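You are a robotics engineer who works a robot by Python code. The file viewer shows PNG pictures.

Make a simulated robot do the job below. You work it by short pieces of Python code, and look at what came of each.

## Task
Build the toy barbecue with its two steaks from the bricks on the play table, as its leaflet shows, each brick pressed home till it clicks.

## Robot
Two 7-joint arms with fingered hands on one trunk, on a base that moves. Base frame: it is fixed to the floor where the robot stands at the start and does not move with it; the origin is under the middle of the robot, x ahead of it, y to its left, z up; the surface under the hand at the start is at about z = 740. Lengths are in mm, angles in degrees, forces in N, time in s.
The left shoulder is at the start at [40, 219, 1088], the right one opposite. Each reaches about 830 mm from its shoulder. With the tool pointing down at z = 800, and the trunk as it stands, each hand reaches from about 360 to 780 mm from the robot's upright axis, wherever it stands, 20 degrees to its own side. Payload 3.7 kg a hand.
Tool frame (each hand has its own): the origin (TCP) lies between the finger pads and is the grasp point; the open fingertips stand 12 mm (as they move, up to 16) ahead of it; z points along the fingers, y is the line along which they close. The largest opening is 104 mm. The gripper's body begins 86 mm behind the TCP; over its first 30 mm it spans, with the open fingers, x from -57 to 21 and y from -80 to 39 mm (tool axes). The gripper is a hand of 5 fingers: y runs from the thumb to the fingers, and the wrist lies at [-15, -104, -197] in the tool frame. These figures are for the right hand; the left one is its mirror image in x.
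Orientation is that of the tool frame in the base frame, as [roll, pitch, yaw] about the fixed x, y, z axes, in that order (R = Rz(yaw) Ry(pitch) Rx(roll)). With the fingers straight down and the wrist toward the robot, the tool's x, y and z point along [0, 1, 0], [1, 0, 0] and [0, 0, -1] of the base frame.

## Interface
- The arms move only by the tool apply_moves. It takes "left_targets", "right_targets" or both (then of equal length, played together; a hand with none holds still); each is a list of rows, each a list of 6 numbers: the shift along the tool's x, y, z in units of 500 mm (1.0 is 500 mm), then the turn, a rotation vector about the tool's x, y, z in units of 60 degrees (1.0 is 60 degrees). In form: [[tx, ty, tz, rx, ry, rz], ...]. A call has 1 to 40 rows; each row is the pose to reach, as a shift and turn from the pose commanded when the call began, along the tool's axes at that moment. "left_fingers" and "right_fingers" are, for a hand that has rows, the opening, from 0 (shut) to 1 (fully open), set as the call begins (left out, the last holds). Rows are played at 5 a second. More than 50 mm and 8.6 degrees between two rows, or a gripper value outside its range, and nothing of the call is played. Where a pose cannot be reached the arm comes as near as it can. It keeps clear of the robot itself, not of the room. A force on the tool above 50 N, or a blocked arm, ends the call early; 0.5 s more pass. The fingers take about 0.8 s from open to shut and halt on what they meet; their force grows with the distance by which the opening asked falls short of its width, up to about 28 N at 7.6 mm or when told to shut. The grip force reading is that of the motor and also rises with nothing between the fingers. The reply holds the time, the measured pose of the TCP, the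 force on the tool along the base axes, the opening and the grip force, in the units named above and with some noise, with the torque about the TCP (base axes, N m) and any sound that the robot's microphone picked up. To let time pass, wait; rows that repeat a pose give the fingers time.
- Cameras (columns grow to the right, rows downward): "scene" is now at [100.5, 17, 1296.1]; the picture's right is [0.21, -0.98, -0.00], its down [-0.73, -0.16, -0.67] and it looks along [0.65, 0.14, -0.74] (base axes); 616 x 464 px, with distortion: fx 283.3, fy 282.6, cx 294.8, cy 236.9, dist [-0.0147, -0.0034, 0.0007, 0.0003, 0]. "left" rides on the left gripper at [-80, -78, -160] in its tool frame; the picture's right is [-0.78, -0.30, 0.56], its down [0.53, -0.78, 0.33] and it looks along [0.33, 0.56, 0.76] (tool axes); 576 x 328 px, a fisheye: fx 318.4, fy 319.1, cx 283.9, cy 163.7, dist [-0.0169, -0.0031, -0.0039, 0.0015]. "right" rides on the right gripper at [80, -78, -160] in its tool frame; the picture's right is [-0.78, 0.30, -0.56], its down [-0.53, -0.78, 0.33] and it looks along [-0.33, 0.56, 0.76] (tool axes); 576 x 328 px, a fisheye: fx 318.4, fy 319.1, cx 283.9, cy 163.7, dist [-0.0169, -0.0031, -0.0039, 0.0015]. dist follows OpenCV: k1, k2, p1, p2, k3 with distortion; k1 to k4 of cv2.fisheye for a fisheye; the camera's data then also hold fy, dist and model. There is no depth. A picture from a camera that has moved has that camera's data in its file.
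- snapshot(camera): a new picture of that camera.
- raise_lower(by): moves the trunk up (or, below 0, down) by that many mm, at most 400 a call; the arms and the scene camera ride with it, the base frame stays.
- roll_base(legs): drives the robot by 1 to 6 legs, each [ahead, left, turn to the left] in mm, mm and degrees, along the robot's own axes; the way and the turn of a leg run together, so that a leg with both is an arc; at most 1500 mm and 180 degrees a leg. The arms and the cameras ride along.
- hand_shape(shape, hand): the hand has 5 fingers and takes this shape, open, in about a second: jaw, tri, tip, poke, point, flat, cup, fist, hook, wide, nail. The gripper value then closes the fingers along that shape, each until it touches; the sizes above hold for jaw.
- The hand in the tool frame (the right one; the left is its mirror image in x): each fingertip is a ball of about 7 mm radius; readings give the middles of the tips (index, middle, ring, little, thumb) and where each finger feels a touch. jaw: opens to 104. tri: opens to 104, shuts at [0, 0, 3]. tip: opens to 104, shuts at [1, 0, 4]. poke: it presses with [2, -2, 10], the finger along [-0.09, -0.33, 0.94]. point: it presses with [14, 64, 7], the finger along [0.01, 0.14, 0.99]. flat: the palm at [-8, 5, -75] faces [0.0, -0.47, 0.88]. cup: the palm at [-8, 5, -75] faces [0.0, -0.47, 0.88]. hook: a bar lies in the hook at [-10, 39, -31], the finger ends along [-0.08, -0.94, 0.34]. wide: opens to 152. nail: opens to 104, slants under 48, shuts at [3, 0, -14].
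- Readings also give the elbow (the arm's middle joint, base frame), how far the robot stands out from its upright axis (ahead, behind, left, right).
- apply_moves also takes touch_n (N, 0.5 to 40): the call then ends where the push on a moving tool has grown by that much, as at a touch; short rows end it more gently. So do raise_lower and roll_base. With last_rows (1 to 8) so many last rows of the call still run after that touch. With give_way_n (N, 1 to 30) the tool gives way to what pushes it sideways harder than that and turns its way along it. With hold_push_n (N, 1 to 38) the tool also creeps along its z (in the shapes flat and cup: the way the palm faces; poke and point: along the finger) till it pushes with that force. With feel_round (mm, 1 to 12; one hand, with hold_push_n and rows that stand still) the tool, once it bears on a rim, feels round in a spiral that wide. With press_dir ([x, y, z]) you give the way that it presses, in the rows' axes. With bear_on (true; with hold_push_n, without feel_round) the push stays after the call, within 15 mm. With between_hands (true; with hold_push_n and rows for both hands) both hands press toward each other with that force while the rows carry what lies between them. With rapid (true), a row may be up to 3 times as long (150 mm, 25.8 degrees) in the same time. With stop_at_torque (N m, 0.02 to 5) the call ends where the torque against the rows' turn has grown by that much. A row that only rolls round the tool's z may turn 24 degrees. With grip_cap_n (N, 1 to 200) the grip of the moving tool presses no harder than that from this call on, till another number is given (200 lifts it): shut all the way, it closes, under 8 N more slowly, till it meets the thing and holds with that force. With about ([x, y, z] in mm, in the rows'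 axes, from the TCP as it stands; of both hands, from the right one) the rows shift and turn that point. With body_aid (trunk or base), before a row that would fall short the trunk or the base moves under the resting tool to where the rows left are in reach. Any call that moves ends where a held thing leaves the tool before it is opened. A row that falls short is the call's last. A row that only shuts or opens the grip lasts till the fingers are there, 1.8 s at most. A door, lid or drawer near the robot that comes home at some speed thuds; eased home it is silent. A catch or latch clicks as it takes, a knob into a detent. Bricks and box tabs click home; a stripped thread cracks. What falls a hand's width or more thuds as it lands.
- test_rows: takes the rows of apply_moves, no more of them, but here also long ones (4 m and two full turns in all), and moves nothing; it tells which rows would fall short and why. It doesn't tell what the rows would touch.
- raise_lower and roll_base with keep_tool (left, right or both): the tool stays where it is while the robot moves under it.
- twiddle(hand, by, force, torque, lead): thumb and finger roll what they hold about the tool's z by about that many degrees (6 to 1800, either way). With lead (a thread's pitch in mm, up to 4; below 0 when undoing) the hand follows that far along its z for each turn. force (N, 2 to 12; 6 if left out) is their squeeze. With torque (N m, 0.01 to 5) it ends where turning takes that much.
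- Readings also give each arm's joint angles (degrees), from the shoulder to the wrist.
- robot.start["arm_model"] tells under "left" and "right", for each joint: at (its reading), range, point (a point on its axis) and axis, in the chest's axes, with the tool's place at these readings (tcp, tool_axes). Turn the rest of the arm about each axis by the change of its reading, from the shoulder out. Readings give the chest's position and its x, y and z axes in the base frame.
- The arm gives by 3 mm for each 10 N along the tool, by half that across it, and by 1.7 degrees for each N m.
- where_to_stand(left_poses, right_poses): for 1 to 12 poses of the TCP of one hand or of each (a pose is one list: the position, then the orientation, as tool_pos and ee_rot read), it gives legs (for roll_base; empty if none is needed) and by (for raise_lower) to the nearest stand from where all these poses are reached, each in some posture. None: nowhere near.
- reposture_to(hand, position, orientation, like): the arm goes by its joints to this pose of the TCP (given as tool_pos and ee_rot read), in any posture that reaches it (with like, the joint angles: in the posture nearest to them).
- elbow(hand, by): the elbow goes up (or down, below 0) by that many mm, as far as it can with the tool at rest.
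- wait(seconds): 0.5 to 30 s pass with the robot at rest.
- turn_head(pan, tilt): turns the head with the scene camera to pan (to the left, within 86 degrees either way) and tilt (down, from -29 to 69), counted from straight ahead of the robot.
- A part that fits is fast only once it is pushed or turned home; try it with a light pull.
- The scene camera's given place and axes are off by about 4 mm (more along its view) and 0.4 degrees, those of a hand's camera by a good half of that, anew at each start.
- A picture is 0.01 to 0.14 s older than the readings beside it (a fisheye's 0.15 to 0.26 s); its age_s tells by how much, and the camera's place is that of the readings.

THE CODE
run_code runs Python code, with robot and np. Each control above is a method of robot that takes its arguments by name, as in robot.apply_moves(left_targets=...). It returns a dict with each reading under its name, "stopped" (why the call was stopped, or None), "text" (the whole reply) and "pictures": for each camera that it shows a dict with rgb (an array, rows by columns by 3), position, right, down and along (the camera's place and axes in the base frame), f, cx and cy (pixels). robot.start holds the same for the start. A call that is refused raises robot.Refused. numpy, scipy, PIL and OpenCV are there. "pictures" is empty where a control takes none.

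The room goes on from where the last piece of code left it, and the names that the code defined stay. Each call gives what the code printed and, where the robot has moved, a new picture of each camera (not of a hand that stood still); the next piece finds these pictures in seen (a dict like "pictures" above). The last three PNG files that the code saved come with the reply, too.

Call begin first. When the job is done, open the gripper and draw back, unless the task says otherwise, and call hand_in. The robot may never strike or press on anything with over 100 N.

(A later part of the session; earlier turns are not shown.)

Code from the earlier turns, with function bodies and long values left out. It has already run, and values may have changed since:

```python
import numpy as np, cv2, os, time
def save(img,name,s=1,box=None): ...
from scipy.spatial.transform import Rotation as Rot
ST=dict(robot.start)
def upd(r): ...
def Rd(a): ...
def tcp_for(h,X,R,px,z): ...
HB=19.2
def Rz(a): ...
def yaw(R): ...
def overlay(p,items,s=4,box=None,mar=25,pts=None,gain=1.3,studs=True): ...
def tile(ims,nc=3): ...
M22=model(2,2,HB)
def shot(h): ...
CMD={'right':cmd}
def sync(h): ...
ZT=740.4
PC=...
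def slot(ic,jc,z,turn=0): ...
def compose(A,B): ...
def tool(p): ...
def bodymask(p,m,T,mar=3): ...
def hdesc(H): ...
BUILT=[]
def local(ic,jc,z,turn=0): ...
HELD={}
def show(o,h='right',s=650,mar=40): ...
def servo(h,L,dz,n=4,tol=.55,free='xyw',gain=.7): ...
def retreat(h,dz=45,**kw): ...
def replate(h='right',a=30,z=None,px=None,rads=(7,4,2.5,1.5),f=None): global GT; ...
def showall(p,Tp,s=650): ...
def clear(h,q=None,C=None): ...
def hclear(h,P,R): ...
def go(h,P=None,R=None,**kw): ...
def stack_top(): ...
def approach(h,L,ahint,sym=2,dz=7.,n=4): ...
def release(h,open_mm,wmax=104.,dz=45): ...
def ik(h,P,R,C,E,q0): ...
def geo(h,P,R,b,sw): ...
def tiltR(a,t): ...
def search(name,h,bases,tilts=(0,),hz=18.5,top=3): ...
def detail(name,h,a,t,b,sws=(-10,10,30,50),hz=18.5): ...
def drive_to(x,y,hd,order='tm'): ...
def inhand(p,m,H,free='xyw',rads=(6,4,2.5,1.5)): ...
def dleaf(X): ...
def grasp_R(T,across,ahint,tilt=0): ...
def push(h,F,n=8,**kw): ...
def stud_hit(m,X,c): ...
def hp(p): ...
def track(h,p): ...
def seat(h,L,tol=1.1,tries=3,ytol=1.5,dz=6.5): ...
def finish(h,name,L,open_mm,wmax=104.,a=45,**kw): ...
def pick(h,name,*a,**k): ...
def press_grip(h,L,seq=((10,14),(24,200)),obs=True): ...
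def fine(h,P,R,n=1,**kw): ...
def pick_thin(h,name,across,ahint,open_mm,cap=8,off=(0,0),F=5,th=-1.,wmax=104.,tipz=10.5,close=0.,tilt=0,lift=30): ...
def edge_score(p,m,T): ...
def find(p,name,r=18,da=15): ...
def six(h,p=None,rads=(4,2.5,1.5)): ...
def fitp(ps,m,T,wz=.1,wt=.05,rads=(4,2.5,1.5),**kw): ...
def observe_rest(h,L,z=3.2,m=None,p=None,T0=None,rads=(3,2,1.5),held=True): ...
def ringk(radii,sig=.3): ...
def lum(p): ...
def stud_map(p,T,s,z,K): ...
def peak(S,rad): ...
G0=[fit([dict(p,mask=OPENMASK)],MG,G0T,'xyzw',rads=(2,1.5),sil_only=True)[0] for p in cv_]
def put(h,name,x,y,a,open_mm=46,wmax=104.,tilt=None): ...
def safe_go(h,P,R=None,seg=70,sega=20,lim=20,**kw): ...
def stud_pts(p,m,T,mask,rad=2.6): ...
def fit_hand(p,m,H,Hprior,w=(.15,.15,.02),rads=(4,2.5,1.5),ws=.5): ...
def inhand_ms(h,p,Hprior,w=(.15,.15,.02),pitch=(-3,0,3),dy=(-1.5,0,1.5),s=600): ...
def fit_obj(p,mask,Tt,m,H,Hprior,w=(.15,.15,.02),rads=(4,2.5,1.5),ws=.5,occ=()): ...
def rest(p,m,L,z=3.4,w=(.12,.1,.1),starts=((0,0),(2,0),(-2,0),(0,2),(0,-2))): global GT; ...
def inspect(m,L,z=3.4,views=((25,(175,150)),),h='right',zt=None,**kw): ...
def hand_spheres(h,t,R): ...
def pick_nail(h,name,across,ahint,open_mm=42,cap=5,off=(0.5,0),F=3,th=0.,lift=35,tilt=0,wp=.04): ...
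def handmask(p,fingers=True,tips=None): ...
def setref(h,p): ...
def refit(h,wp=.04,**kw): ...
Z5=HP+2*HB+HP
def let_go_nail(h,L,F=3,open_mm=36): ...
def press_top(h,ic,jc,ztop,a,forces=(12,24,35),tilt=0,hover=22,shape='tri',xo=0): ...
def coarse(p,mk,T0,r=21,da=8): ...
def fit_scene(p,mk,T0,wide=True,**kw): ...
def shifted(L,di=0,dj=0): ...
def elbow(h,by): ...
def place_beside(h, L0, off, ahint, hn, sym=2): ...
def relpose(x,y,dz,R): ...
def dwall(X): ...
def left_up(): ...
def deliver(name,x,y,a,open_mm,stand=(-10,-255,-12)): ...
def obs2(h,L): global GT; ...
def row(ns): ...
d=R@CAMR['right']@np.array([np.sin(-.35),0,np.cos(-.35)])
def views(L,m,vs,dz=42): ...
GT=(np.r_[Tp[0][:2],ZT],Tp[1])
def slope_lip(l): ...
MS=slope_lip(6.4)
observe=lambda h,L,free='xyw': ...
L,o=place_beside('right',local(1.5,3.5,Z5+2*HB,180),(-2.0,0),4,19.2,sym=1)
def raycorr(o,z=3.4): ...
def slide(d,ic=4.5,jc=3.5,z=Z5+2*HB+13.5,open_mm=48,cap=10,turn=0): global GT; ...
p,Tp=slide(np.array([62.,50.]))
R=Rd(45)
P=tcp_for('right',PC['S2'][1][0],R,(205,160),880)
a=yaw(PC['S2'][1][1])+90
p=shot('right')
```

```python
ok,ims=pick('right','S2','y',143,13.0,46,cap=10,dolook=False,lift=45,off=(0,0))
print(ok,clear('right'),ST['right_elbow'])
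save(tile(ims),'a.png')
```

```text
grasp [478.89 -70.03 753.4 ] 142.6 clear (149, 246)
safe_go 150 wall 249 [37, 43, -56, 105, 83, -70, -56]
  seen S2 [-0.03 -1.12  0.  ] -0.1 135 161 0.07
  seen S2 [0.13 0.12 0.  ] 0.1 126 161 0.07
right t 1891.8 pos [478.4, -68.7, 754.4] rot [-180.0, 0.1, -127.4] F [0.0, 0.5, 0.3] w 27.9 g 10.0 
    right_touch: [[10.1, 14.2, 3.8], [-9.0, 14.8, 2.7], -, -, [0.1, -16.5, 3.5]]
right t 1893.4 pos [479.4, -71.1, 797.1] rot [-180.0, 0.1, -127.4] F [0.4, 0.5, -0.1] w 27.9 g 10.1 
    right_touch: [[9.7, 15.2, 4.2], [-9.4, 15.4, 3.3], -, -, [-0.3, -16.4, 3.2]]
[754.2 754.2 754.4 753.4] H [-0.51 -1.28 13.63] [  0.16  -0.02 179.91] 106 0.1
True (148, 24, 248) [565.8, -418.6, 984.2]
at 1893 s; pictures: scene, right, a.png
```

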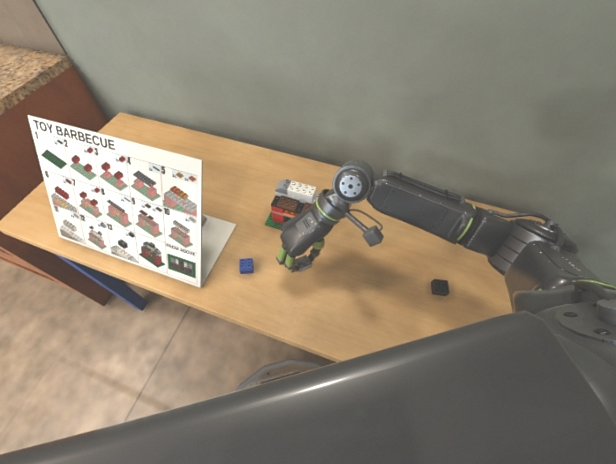

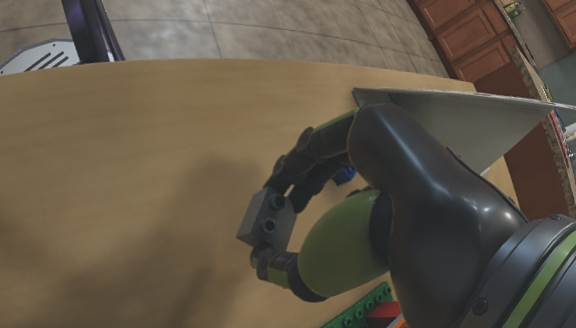

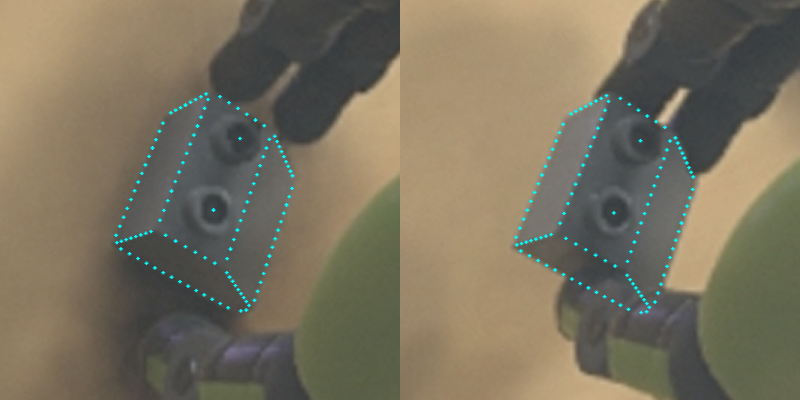

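```python
safe_go('right',[500,-95,915],step=20); safe_go('right',[590,-130,930],Rd(65))
drive_to(105,35,0); upd(robot.turn_head(pan=-8,tilt=54)); print(CMD['right'][0],yaw(CMD['right'][1])-90,ST['right_joint angles'])
safe_go('right',[645,-130,900],Rd(8))
p=shot('right'); H1,inf=inhand(p,MS,HELD['right'][1],rads=(4,2.5,1.5)); print(hdesc(H1),inf['n'],inf['med'])
Hh,s_,inf=fit_obj(p,handmask(p),tool(p),MS,H1,H1,(.15,.1,.05)); print(hdesc(Hh),inf)
HELD['right']=(MS,H1); setref('right',p)
save(overlay(p,[(MS,compose(tool(p),H1))],s=600,mar=15),'a.png')
```

```text
safe_go 159 wall 232 [48, 51, -48, 116, 97, -81, -47]
safe_go 184 wall 216 [37, 68, -40, 132, 58, -70, 33]
drive clearance leaflet [271 249] wall [368 213]
base [113.7, 45.7, -0.8] t 1905.9 None right_touch: [[8.9, 15.8, 4.1], [-8.6, 15.2, 4.0], -, -, [0.0, -17.2, 2.8]]
[ 510.95 -187.84  930.79] 22.938448516284552 [37.2, 68.1, -39.5, 132.1, 57.5, -69.7, 32.8]
safe_go 192 wall 162 [49, 39, -48, 105, 38, -80, 40]
('H', array([-0.19, -1.1 , 13.63]), array([  0.17,  -0.02, 179.69])) 111 0.12
('H', array([-0.05, -1.41, 13.2 ]), array([  0.06,  -0.33, 179.8 ])) {'n': 75, 'med': 0.18, 'studs': 1, 'se': 1.7}
at 1910 s; pictures: scene, right, left, a.png
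```

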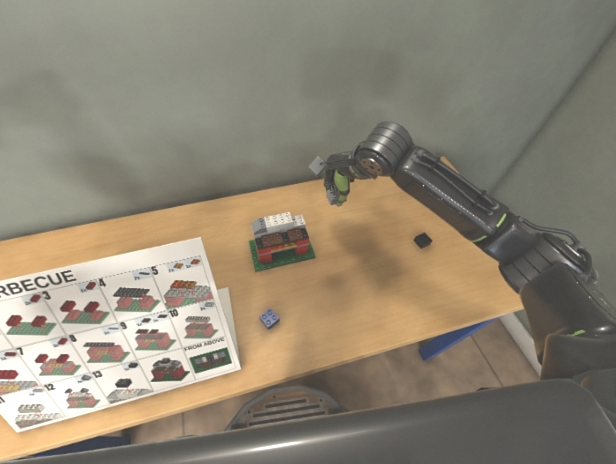

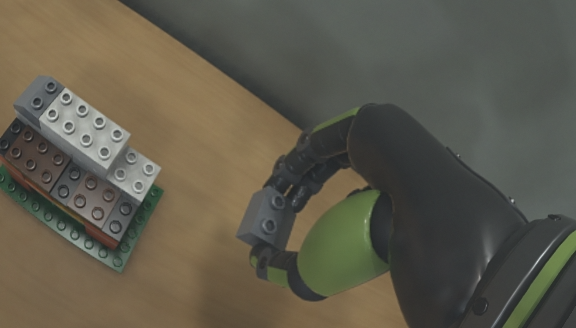

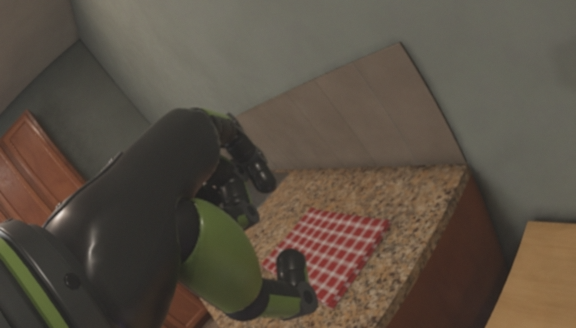

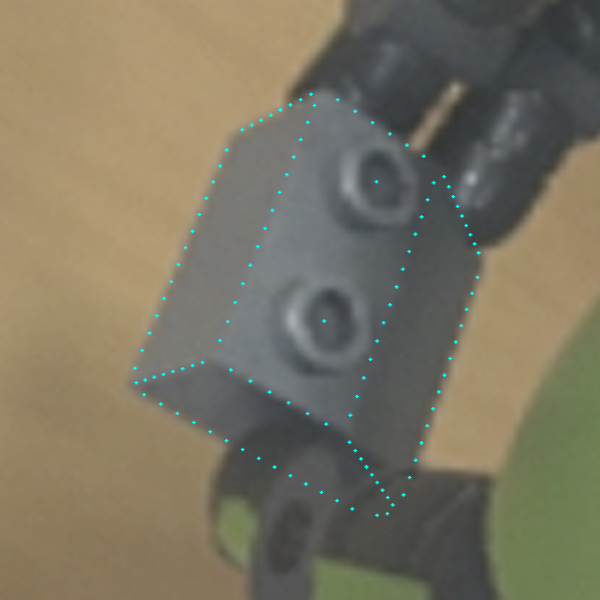

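```python
HELD['right']=(MS,(np.array([-.1,-1.3,13.3]),H1[1])); setref('right',p)
Tp,inf=fit_scene(p,handmask(p),GT); GT=(np.r_[Tp[0][:2],ZT],Tp[1]); print(GT[0],yaw(GT[1]),inf)
L,o=place_beside('right',local(7.5,3.5,Z5+2*HB,0),(2.0,0),7,19.2,sym=1)
print(raycorr(o),o['rv']); save(show(o),'a.png')
```

```text
[615.64   3.07 740.4 ] -82.4671722010912 {'n': (913, 26), 'med': (0.2, [0.3, 0.4])}
target [639.37 -44.12 843.3 ] [-179.84   -0.02   97.85] (106, 157)
  err [ 1.84  0.82 30.85] yaw -0.9 ncc 0.92 | plate [615.    5.6 740.9] -82.5 (814, 24) 0.27
  err [ 0.18  1.61 21.55] yaw 0.7 ncc 0.91 | plate [614.2   4.5 740.5] -82.5 (823, 24) 0.23
  err [ 0.67 -0.35 22.31] yaw 0.1 ncc 0.92 | plate [614.7   3.3 741. ] -82.6 (868, 23) 0.27
  err [ 0.02  0.11 21.79] yaw 0.0 ncc 0.92 | plate [614.5   4.8 741.1] -82.6 (886, 24) 0.28
  err [ 1.51 -0.36  6.42] yaw 1.7 ncc 0.92 | plate [615.5   6.  741.4] -82.4 (905, 25) 0.31
  err [0.07 0.12 5.5 ] yaw 0.3 ncc 0.92 | plate [614.8   3.9 741.1] -82.6 (816, 24) 0.32
right t 1919.6 pos [638.9, -40.9, 847.1] rot [-179.8, -0.1, 96.4] F [-1.1, -0.5, 0.2] w 27.0 g 9.9 TOUCH
    right_touch: [[8.0, 15.2, 3.9], [-7.7, 14.6, 3.3], -, -, [1.0, -15.7, 2.7]]
  err [0.01 0.87 3.02] yaw -2.2 ncc 0.87 | plate [615.6   6.2 740.9] -82.5 (813, 24) 0.3
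[-0.16  0.71  3.4 ] [ 0.05  0.08 -2.23]
at 1920 s; pictures: scene, right, a.png
```

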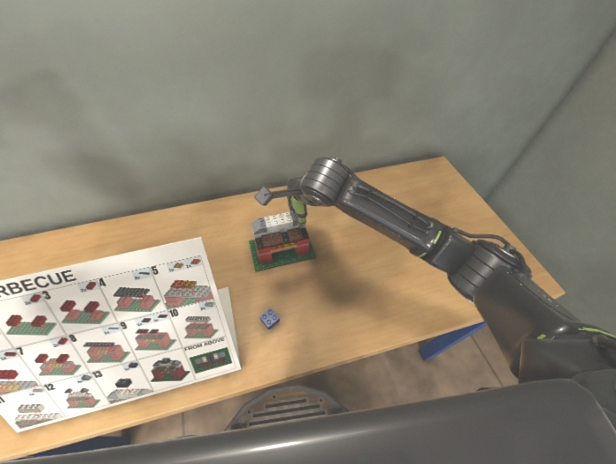

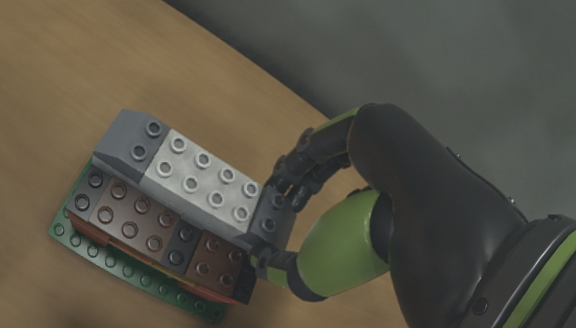

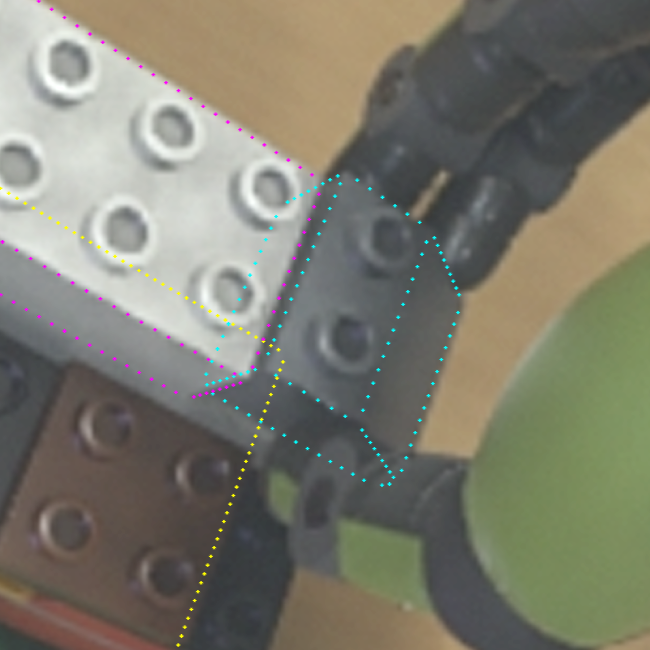

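```python
ck=press_grip('right',L,obs=False,seq=((8,14),(18,200))); print(ck); o=obs2('right',L)
release('right',42,dz=35)
o,ims=inspect(MS,L,z=0 if ck else 2,views=((10,(175,150)),(55,(165,150)))); save(tile(ims,2),'a.png')
```

```text
push 8 z [637.7, -39.7, 845.8] 845.6 F [-1.7, -0.6, 8.3] T [0.02, 0.04, 0.03]  right_touch: [[7.2, 15.2, 4.1], [-8.3, 14.7, 2.6], -, -, [0.2, -17.0, 2.8]]
 push 18 z [638.4, -40.0, 841.5] 841.8 F [-3.0, -0.3, 17.2] T [0.02, 0.06, -0.04]  right_touch: [[8.2, 15.5, 3.7], [-7.8, 14.5, 3.1], -, -, [-0.3, -17.1, 3.7]] | heard: click
True
  err [ 0.48  1.86 -2.74] yaw 0.7 ncc 0.87 | plate [614.8   4.7 741.6] -82.8 (889, 25) 0.31
 push 2 z [638.3, -40.8, 842.4] 842.8 F [0.1, 0.7, 1.4] T [0.02, -0.02, -0.01]  right_touch: [[8.2, 15.0, 4.4], [-7.7, 14.7, 3.5], -, -, [0.2, -17.0, 3.2]]
  rest [-0.46  0.23  0.31] rot [-0.12 -0.49  0.13] {'n': 119, 'med': 0.13, 'studs': 2, 'se': 0.27} | plate [615.15   3.82 740.78] -82.97 (0.21, [0.2, 0.6])
  rest [-0.21  0.08  0.49] rot [ 0.1  -0.22  0.05] {'n': 150, 'med': 0.17, 'studs': 2, 'se': 0.18} | plate [616.46   3.44 741.03] -83.04 (0.23, [0.0, 0.6])
at 1932 s; pictures: scene, right, a.png
```

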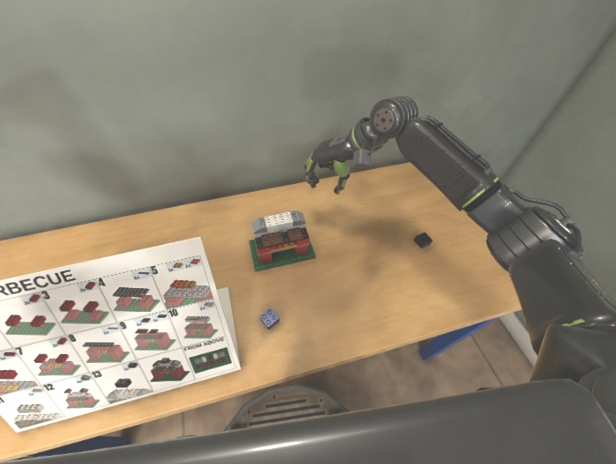

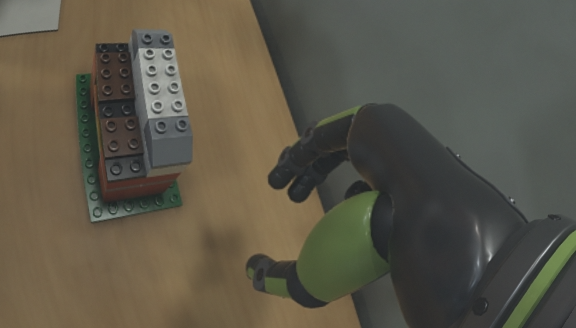

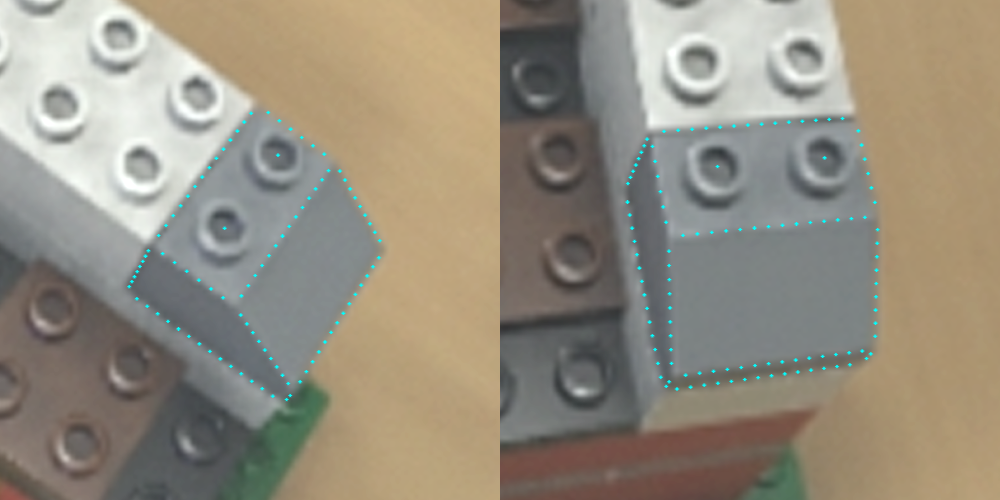

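```python
BUILT.append(('S2',MS,L))
R=Rd(18); P=tcp_for('right',PC['black'][1][0],R,(205,160),820); safe_go('right',[620,-250,910],R,f=48/104); safe_go('right',P,R)
p=shot('right'); save(find(p,'black',r=12,da=15),'a.png')
```

```text
safe_go 276 wall 202 [43, 60, -41, 106, 60, -66, 18]
safe_go 355 wall 291 [18, 82, -38, 91, 94, -34, -20]
find black [ 585.67 -375.19  740.4 ] 18.1 0.48 93 0.11
at 1940 s; pictures: scene, right, a.png
```

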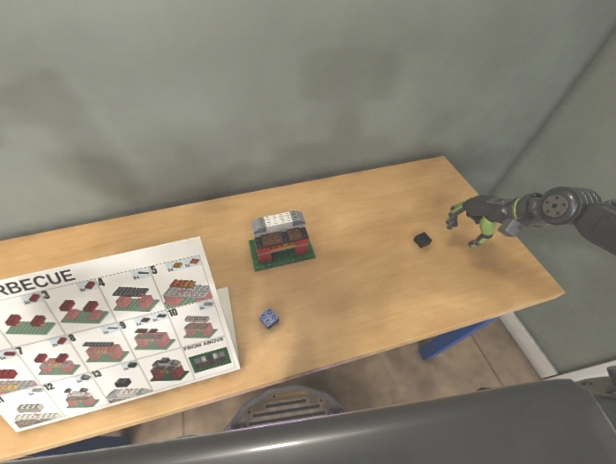

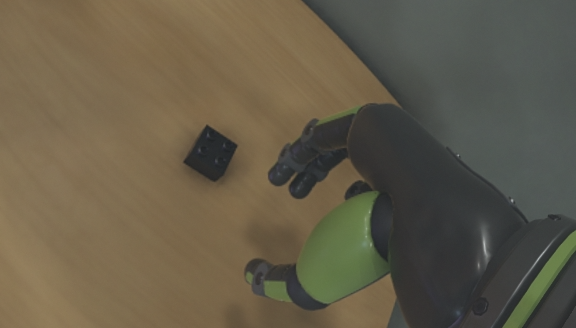

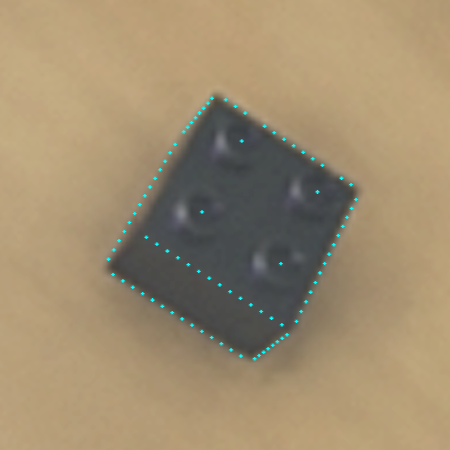

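```python
ok,ims=pick('right','black','x',18,16.0,48,cap=12,dolook=False,lift=50)
print(ok,clear('right'))
if ok:
    safe_go('right',[610,-250,900],Rd(10)); safe_go('right',[640,-130,915],Rd(7))
    p=shot('right'); H1,inf=inhand(p,M22,HELD['right'][1],rads=(4,2.5,1.5)); print(hdesc(H1),inf['n'],inf['med']); HELD['right']=(M22,H1); setref('right',p)
    ims.append(overlay(p,[(M22,compose(tool(p),H1))],s=400,mar=15))
save(tile(ims),'a.png')
```

```text
grasp [ 585.67 -375.19  756.4 ] 18.1 clear (431, 246)
safe_go 414 wall 252 [25, 70, -42, 90, 75, -38, -6]
  seen black [2.7  0.34 0.  ] 0.4 126 147 0.06
  seen black [ 0.97 -0.36  0.  ] 0.4 102 147 0.06
right t 1945.0 pos [588.0, -375.1, 754.7] rot [179.9, -0.2, 108.4] F [-0.1, -0.6, 0.0] w 25.4 g 12.3 
    right_touch: [[8.9, 14.6, 4.1], [-9.2, 14.3, 3.9], -, -, [-0.2, -17.4, 3.3]]
right t 1947.0 pos [589.0, -374.2, 806.5] rot [179.9, -0.2, 108.4] F [0.5, 0.8, -0.4] w 25.4 g 12.0 
    right_touch: [[9.3, 14.2, 4.2], [-8.5, 14.6, 3.4], -, -, [0.4, -18.7, 3.4]]
[755.4 755.3 754.7 756.4] H [-1.09 -2.11 15.04] [ -0.06   0.14 -89.08] 75 0.1
True (415, 0, 244)
safe_go 300 wall 212 [40, 60, -41, 110, 52, -68, 30]
safe_go 192 wall 169 [51, 39, -49, 107, 39, -83, 42]
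('H', array([-1.05, -1.95, 15.04]), array([ -0.06,   0.14, -87.48])) 86 0.15
at 1952 s; pictures: scene, right, a.png
```

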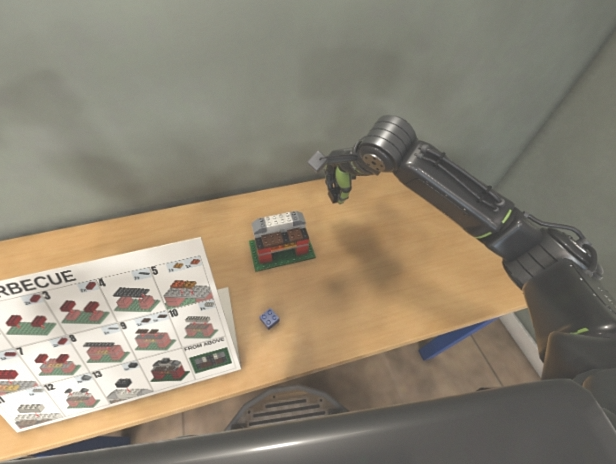

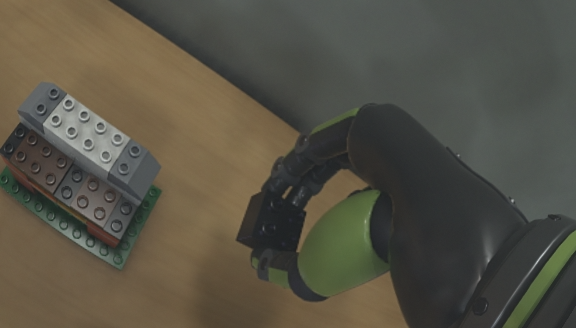

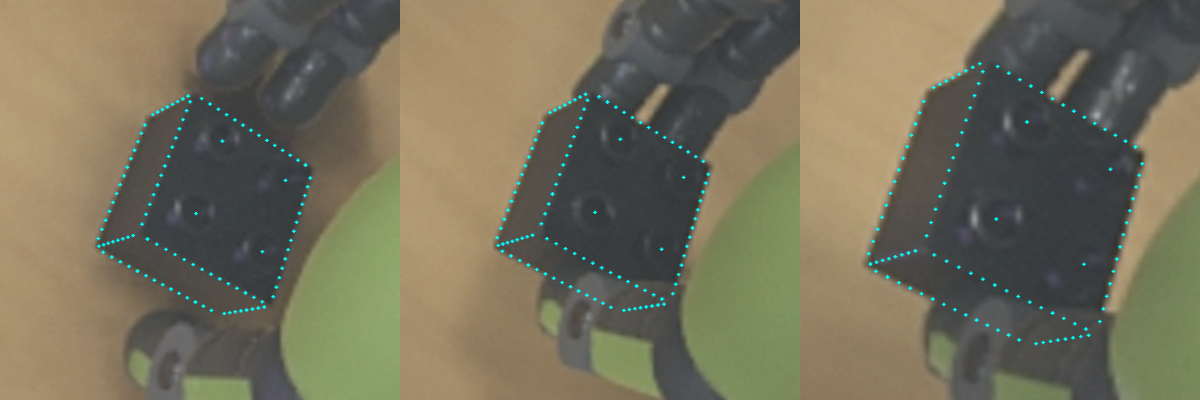

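```python
L,o=approach('right',local(4.5,3.5,Z5+3*HB),7,sym=4,dz=7.)
p=shot('right'); H2,inf=inhand(p,M22,HELD['right'][1],rads=(3,2,1.5)); print(hdesc(HELD['right'][1]),hdesc(H2),inf['n'],inf['med'])
ok,o=seat('right',L,tol=1.0,ytol=2.0); print(ok,raycorr(o))
o2=rest(o['p'],M22,L,3.4,w=(.4,.15,.15))
save(tile([show(o),overlay(o['p'],[(M22,o2['Tb'])],s=650,mar=25)],2),'a.png')
```

```text
target [634.16   6.56 864.25] [179.87  -0.06  94.44] (63, 157)
  err [-1.2   1.04 14.34] yaw -1.5 ncc 0.56 | plate [614.2   4.4 741.1] -83.1 (768, 18) 0.34
  err [-0.29  1.56  5.79] yaw 1.5 ncc 0.61 | plate [614.4   4.6 740.9] -82.7 (757, 18) 0.36
  err [-0.81 -0.76  9.28] yaw 0.4 ncc 0.63 | plate [615.1   4.3 741.4] -83.1 (729, 19) 0.33
  err [0.78 0.63 6.65] yaw -0.4 ncc 0.63 | plate [614.1   4.  741.2] -83.1 (762, 20) 0.32
  err [-0.11  0.01  5.26] yaw -2.0 ncc 0.62 | plate [615.5   3.1 741. ] -83.2 (786, 19) 0.37
('H', array([-0.26, -2.32, 15.04]), array([ -0.06,   0.14, -89.08])) ('H', array([-0.73, -2.02, 15.04]), array([ -0.06,   0.14, -88.17])) 92 0.12
right t 1960.7 pos [633.2, 5.2, 868.0] rot [-180.0, 0.0, 93.9] F [-0.1, -0.4, 0.8] w 25.2 g 12.2 TOUCH
    right_touch: [[7.8, 13.7, 3.8], [-8.7, 13.8, 3.3], -, -, [1.5, -16.0, 2.9]]
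  err [ 0.69 -0.04  3.81] yaw -1.2 ncc 0.67 | plate [614.9   4.7 741.3] -83.4 (742, 17) 0.37
True [0.89 0.13 3.4 ]
  rest [ 1.1  -0.03  3.45] rot [ 0.01  0.   -3.38] {'n': 59, 'med': 0.13, 'studs': 0, 'se': None} | plate [614.76   4.78 741.3 ] -83.42 (0.39, [0.4, -0.6])
at 1961 s; pictures: scene, right, a.png
```

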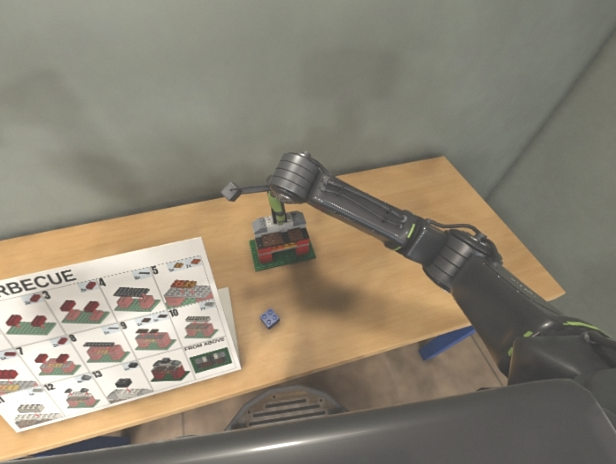

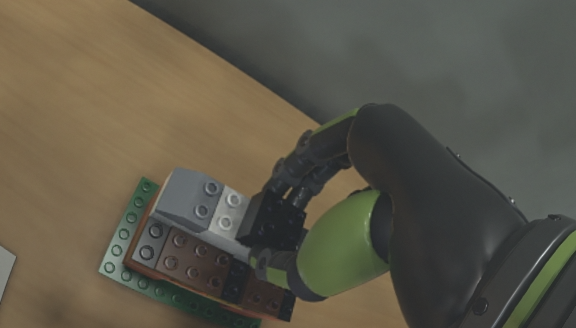

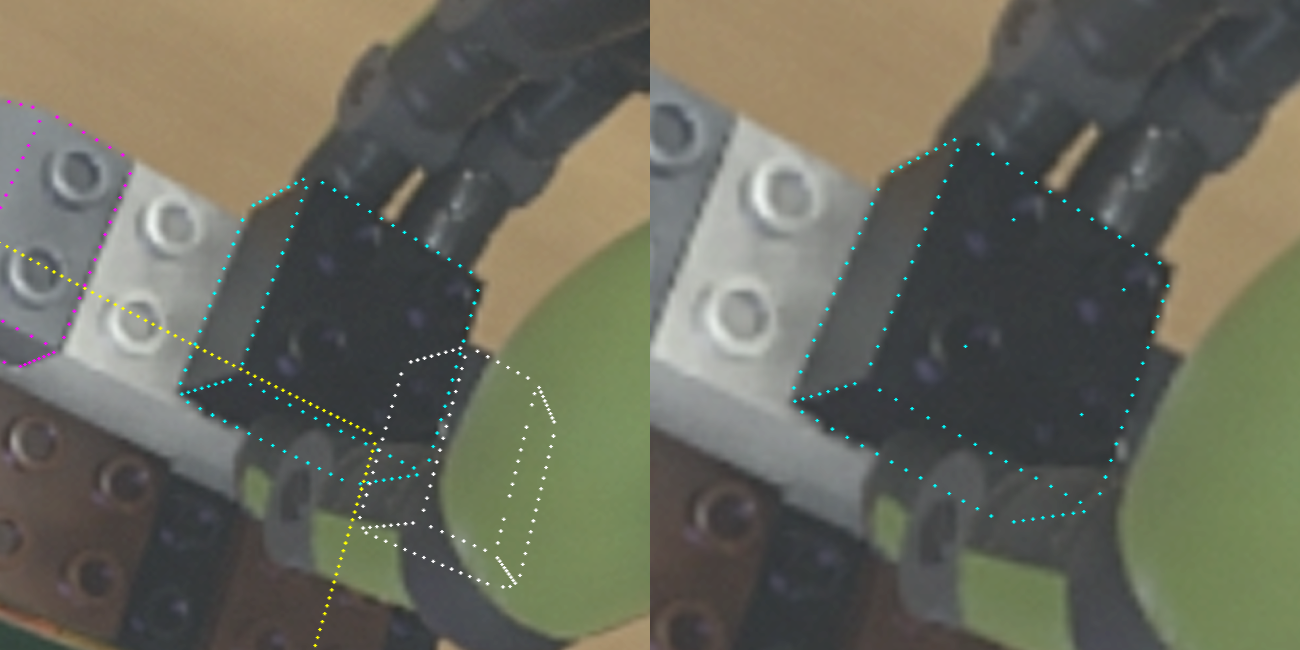

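```python
def obs3(h,L):
    global GT
    m,H=HELD[h]; p=shot(h); H,inf=inhand(p,m,H,rads=(3,2,1.5)); HELD[h]=(m,H); Tb=compose(tool(p),H); mk=handmask(p)|bodymask(p,m,Tb)
    Tp,inf2=fit_scene(p,mk,GT,wide=False); GT=(np.r_[Tp[0][:2],ZT],Tp[1]); TG=compose(Tp,L); d=Tb[0]-TG[0]; rv=Rot.from_matrix(Tb[1]@TG[1].T).as_rotvec(degrees=True)
    print('  err',Tp[1].T@d,'yaw %.1f'%rv[2],inf['n'],inf['med'],'| plate',Tp[0].round(1),round(yaw(Tp[1]),1),inf2['n'],inf2['med'][0])
    return dict(p=p,Tb=Tb,Tp=Tp,d=d,rv=rv,TG=TG)
observe=lambda h,L,free='xyw': obs3(h,L)
go('right',CMD['right'][0]+[0,0,4],step=2,hold=2,q=True)
o=servo('right',L,6.5,n=3); ok,o=seat('right',L,tol=.9,ytol=1.5); print(ok,raycorr(o))
save(show(o),'a.png')
```

```text
err [ 0.78 -0.61  7.44] yaw -2.4 87 0.15 | plate [615.4   4.6 741.2] -83.3 (760, 19) 0.42
  err [ 0.22 -0.06  5.84] yaw -0.0 87 0.15 | plate [614.7   2.8 741.1] -83.2 (760, 15) 0.3
right t 1964.1 pos [631.9, 6.6, 869.0] rot [-179.9, 0.1, 96.5] F [-0.4, 0.2, 0.0] w 25.2 g 11.6 TOUCH
    right_touch: [[8.4, 13.5, 4.1], [-9.4, 13.4, 4.3], -, -, [-0.4, -17.0, 3.2]]
  err [1.   0.55 2.74] yaw 1.1 87 0.14 | plate [614.7   3.4 741. ] -83.3 (742, 18) 0.31
  err [ 0.54 -0.67  6.06] yaw 1.5 87 0.09 | plate [614.8   3.6 741.4] -83.4 (755, 14) 0.44
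  err [0.48 0.75 7.58] yaw 0.2 90 0.07 | plate [614.5   4.8 741.2] -83.7 (778, 18) 0.4
  err [ 0.09 -0.45  7.1 ] yaw -0.0 87 0.1 | plate [615.    1.9 741.1] -83.2 (743, 15) 0.33
right t 1968.2 pos [631.8, 7.8, 868.8] rot [-179.9, -0.1, 95.0] F [0.3, 0.3, -0.2] w 25.4 g 12.0 TOUCH
    right_touch: [[8.0, 13.6, 3.5], [-9.5, 14.4, 2.8], -, -, [-0.6, -18.9, 3.1]]
  err [0.01 0.16 3.09] yaw -0.2 88 0.1 | plate [613.6   3.9 741.4] -83.3 (754, 18) 0.34
True [-0.14  0.03  3.4 ]
at 1968 s; pictures: scene, a.png
```

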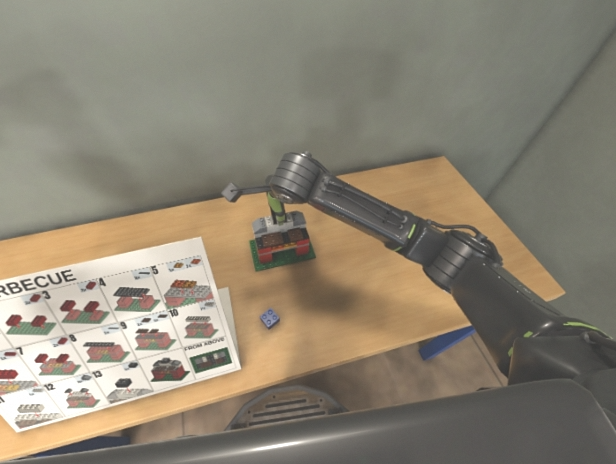

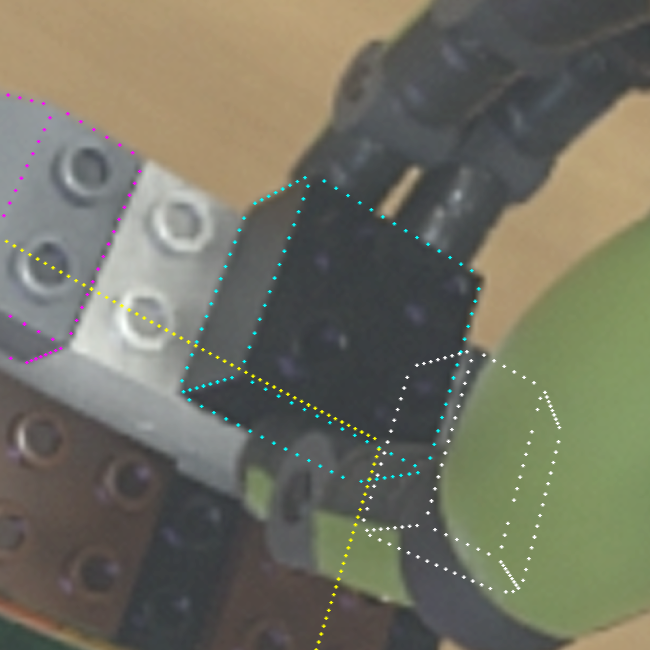

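```python
ck=press_grip('right',L,obs=False,seq=((8,14),(19,200))); print(ck)
release('right',44,dz=35)
o,ims=inspect(M22,L,z=0 if ck else 2,views=((10,(175,150)),(55,(165,150)))); save(tile(ims,2),'a.png')
```

```text
push 8 z [630.7, 7.0, 867.4] 868.1 F [0.1, -1.1, 7.7] T [0.0, 0.0, -0.03]  right_touch: [[8.9, 13.6, 4.8], [-9.3, 14.4, 2.3], -, -, [0.2, -18.0, 2.7]]
 push 19 z [631.9, 8.6, 866.9] 866.4 F [-2.3, -2.6, 19.9] T [-0.05, 0.02, -0.06]  right_touch: [[9.1, 14.2, 3.8], [-9.4, 14.2, 2.6], -, -, [-0.6, -18.2, 3.0]]
False
 push 2 z [633.3, 7.4, 868.0] 868.0 F [0.6, -0.2, 1.3] T [-0.04, 0.02, -0.01]  right_touch: [[9.3, 13.3, 4.2], [-10.2, 14.2, 4.6], -, -, [0.3, -18.4, 3.2]]
  rest [-0.62 -0.06  2.67] rot [ 0.23 -0.03 -0.5 ] {'n': 115, 'med': 0.15, 'studs': 4, 'se': 1.26} | plate [615.52   3.36 740.56] -82.89 (0.22, [0.6, 0.1])
  rest [-1.4  -0.48  2.41] rot [ 0.51 -0.31 -0.73] {'n': 135, 'med': 0.16, 'studs': 3, 'se': 2.47} | plate [616.37   3.17 740.58] -82.95 (0.25, [0.4, -0.5])
at 1980 s; pictures: scene, right, a.png
```

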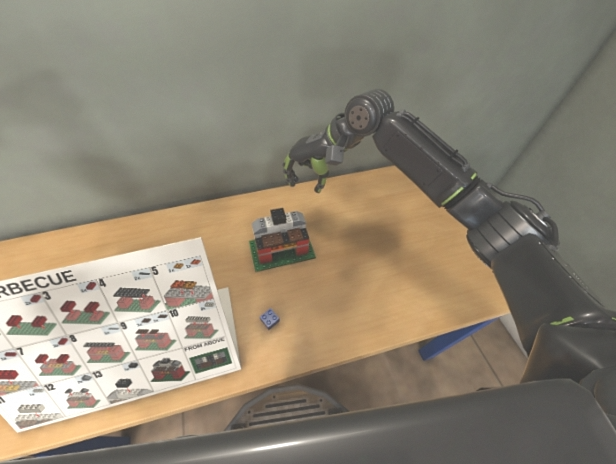

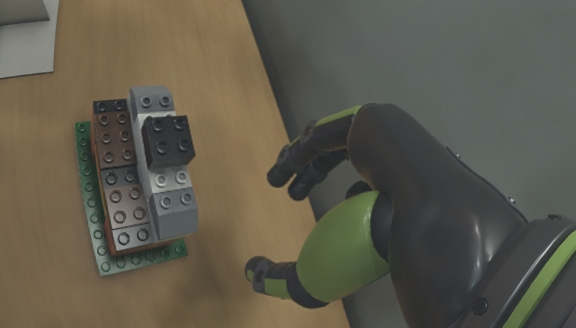

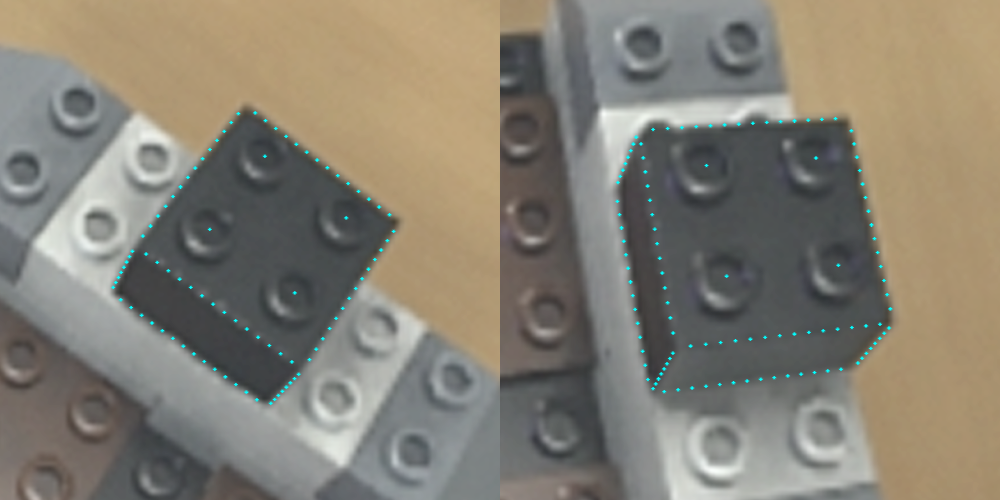

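```python
BUILT.append(('black',M22,(L[0]+[0,0,3.4],L[1])))   # for clearance only
GT=(np.array([615.3,3.6,ZT]),GT[1])
n=press_top('right',4.5,3.5,Z5+4*HB,7,forces=(12,21,30),xo=1.0); print('clicks',n); BUILT.pop()
go('right',CMD['right'][0]+[0,0,12],q=True); go('right',f=.5,hold=3,q=True)
o,ims=inspect(M22,L,z=0.3 if n else 3,views=((10,(175,150)),(55,(165,150)))); save(tile(ims,2),'a.png')
```

```text
right t 1988.1 pos [630.8, 4.0, 888.7] rot [179.9, -0.1, 97.0] F [-0.3, 0.2, 0.4] w 0.0 g 28.3 TOUCH
  touch at [ 0.93 -0.06  6.11]
 push 12 z [631.6, 5.7, 887.5] 887.0 F [1.3, -0.5, 11.3] T [0.07, -0.01, -0.02]  
 push 21 z [632.8, 4.8, 887.9] 886.6 F [1.3, -0.7, 21.1] T [0.13, -0.07, -0.01]  right_touch: [[6.2, 1.8, 5.6], -, -, -, -]
 push 30 z [634.9, 5.8, 886.0] 885.4 F [1.5, -1.7, 30.6] T [0.19, -0.06, -0.02]  right_touch: [[6.0, 0.6, 6.8], -, -, -, -]
 push 3 z [629.8, 4.1, 886.7] 884.5 F [-0.6, 0.0, 0.7] T [0.02, 0.01, 0.0]  
clicks 0
  rest [-0.46  0.49  3.23] rot [-0.06 -0.32  0.32] {'n': 115, 'med': 0.09, 'studs': 4, 'se': 0.69} | plate [616.14   4.2  740.77] -82.88 (0.24, [0.9, -0.9])
  rest [-0.46 -0.02  3.52] rot [ 0.14 -0.38  0.07] {'n': 140, 'med': 0.18, 'studs': 3, 'se': 1.78} | plate [616.4    4.04 740.99] -82.97 (0.27, [0.3, -0.1])
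at 2003 s; pictures: scene, right, a.png
```

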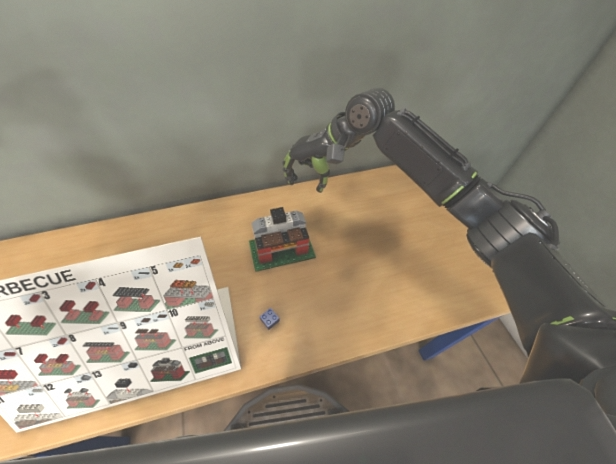

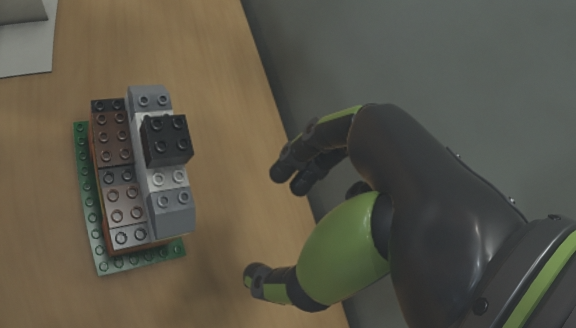

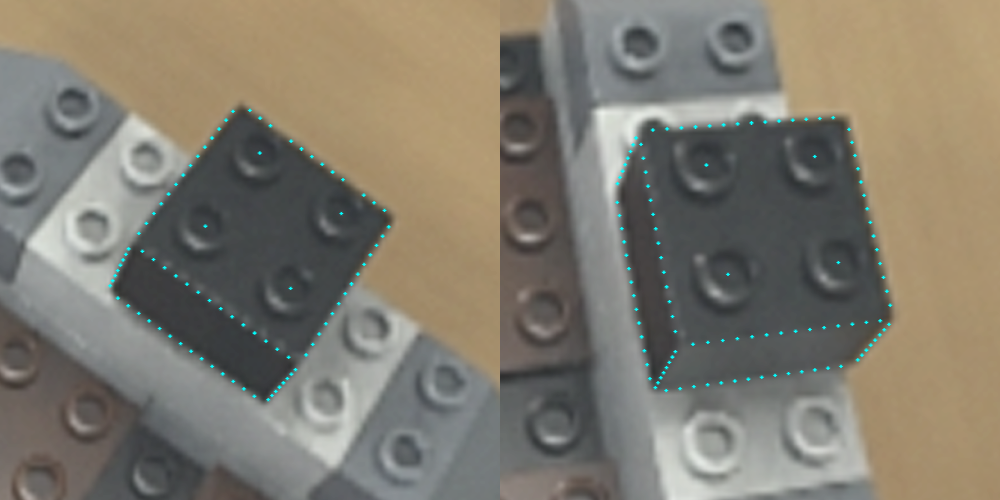

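```python
BUILT.append(('black',M22,(L[0]+[0,0,3.4],L[1])))   # for clearance only
go('right',CMD['right'][0]+[0,0,5],q=True)
n=press_top('right',4.5,3.5,Z5+4*HB,7,forces=(12,22,31),xo=0.5,shape='tip'); print('clicks',n,ST['right_fingertips']); BUILT.pop()
```

```text
right t 2013.9 pos [632.1, 3.7, 885.9] rot [-179.8, 0.0, 97.5] F [-0.3, 1.6, -0.1] w 0.1 g 28.1 TOUCH
  touch at [ 0.9  -0.31  4.92]
 push 12 z [630.9, 6.1, 885.2] 884.9 F [-2.6, 0.1, 10.8] T [-0.04, 0.15, -0.03]  right_touch: [-, -, -, -, [-2.0, -10.3, 10.7]]
 push 22 z [632.0, 7.1, 878.1] 877.1 F [-3.4, 1.1, 13.1] T [-0.1, -0.1, -0.1]  right_touch: [-, -, -, -, [-8.4, 4.7, 1.0]] | heard: click
 push 3 z [632.3, 4.2, 875.8] 874.2 F [-0.5, -0.6, -0.1] T [0.01, -0.01, -0.01]  
clicks 1 [[3.3, -5.6, 0.0], [-8.7, -3.1, -48.8], [-24.6, -6.3, -55.8], [-35.6, -7.6, -62.4], [-6.6, 2.3, -0.6]]
at 2021 s; pictures: scene, right
```

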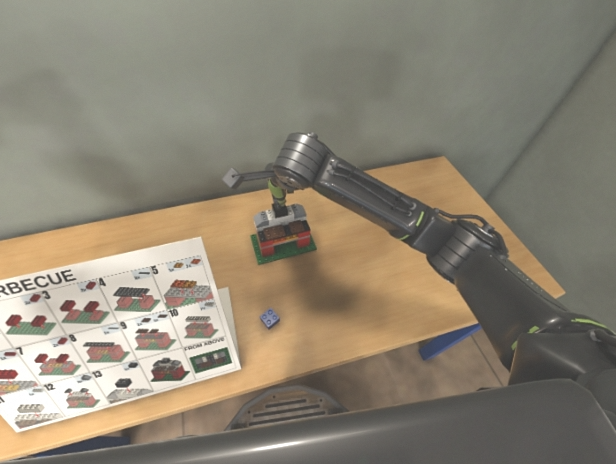

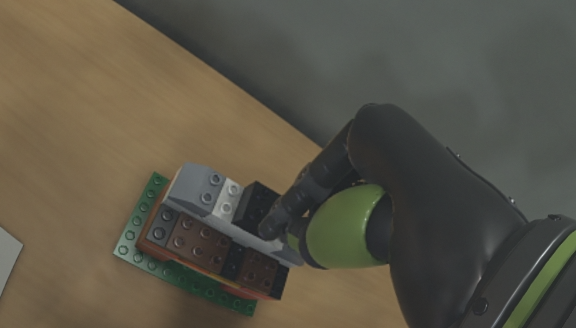

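```python
go('right',CMD['right'][0]+[0,0,20],q=True); go('right',f=.6,hold=4,q=True); print(ST['right_fingertips'])
upd(robot.hand_shape(shape='tri',hand='right')); sync('right'); go('right',f=.5,hold=3,q=True)
o,ims=inspect(M22,L,z=0.8,views=((10,(175,150)),(55,(165,150)))); BUILT.append(('black',M22,L))
p,Tp=replate(a=20); save(tile(ims+[showall(p,Tp,s=500)],3),'a.png')
```

```text
[[-0.6, 38.3, 4.2], [-8.7, -3.1, -48.8], [-24.6, -6.3, -55.8], [-35.6, -7.6, -62.4], [0.5, -38.0, 2.1]]
   coarse shift [19.5 -9. ] 1.0
  rest [-0.36  0.09  0.29] rot [-0.11  0.12  0.32] {'n': 112, 'med': 0.14, 'studs': 3, 'se': 0.16} | plate [635.17  -3.29 740.62] -80.5 (0.24, [0.1, 0.3])
  rest [ 0.02 -0.25  0.71] rot [ 0.41 -0.13  0.15] {'n': 144, 'med': 0.11, 'studs': 2, 'se': 2.27} | plate [636.92  -2.49 740.7 ] -80.47 (0.26, [0.2, 0.4])
plate [634.75  -2.1  740.46] -80.22 {'n': (1328, 20), 'med': (0.23, [0.0, 0.6])} shift [-2.17  0.38]
at 2034 s; pictures: scene, right, a.png
```

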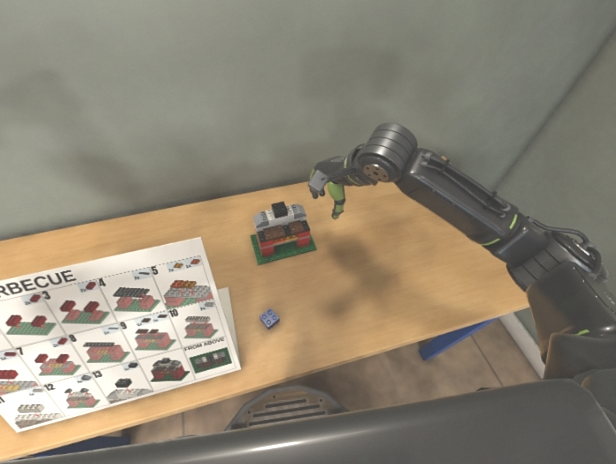

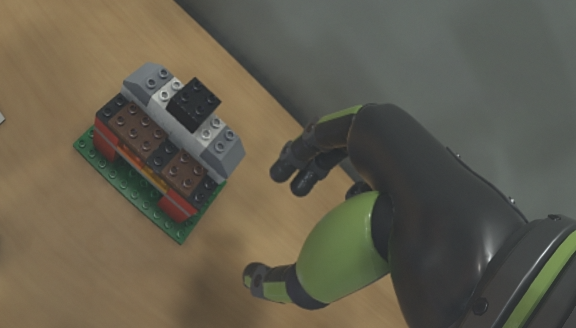

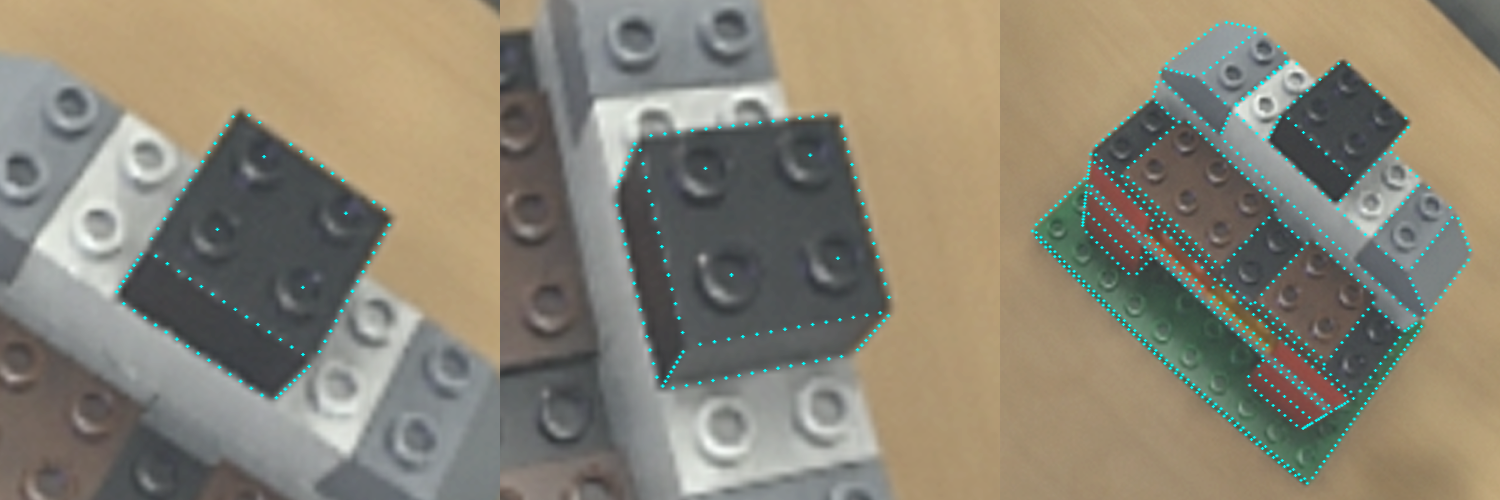

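```python
print([ (k,np.round(globals()[k][0],1),round(yaw(globals()[k][1]),1)) for k in ('G0T','G1') if isinstance(globals()[k],tuple) and len(globals()[k])==2 and np.shape(globals()[k][1])==(3,3)], G0 if np.size(G0[0])<5 else None)
d=np.array([575.,10.])-GT[0][:2]; print(d,hclear('right',slot(4.5,3.5,Z5+2*HB+16.5)[0]+np.r_[d,0],Rd(7)))
p,Tp=slide(d,turn=-3); save(showall(p,Tp),'a.png')
```

```text
Traceback (most recent call last):
  File "code212", line 1, in <module>
    print([ (k,np.round(globals()[k][0],1),round(yaw(globals()[k][1]),1)) for k in ('G0T','G1') if isinstance(globals()[k],tuple) and len(globals()[k])==2 and np.shape(globals()[k][1])==(3,3)], G0 if np.size(G0[0])<5 else None)
                                                                                                                                                                                                        ~~~~~~~^^^^^^^
ValueError: setting an array element with a sequence. The requested array has an inhomogeneous shape after 2 dimensions. The detected shape was (2, 3) + inhomogeneous part.
at 2034 s; pictures: none, as the robot has not moved
```

```python
d=np.array([575.,10.])-GT[0][:2]; print(d,hclear('right',slot(4.5,3.5,Z5+2*HB+16.5)[0]+np.r_[d,0],Rd(7)))
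p,Tp=slide(d,turn=-3); save(showall(p,Tp),'a.png')
```

```text
[-59.75  12.1 ] (32, 199)
right t 2040.9 pos [654.2, 0.8, 846.7] rot [-179.9, 0.1, 99.6] F [0.2, -0.1, 0.3] w 27.1 g 10.2 
    right_touch: [[9.1, 13.8, 4.0], [-9.4, 14.1, 4.4], -, -, [-0.2, -18.0, 2.8]]
right t 2045.7 pos [594.0, 12.8, 847.8] rot [-179.9, 0.0, 96.6] F [-0.2, 0.5, -0.2] w 26.8 g 9.8 
    right_touch: [[8.4, 13.1, 4.5], [-10.0, 14.0, 4.6], -, -, [0.6, -18.1, 3.4]]
plate [575.86  11.69 740.3 ] -84.11 {'n': (1326, 19), 'med': (0.22, [-0.1, 0.7])} shift [-0.35  0.65]
at 2051 s; pictures: scene, right, a.png
```

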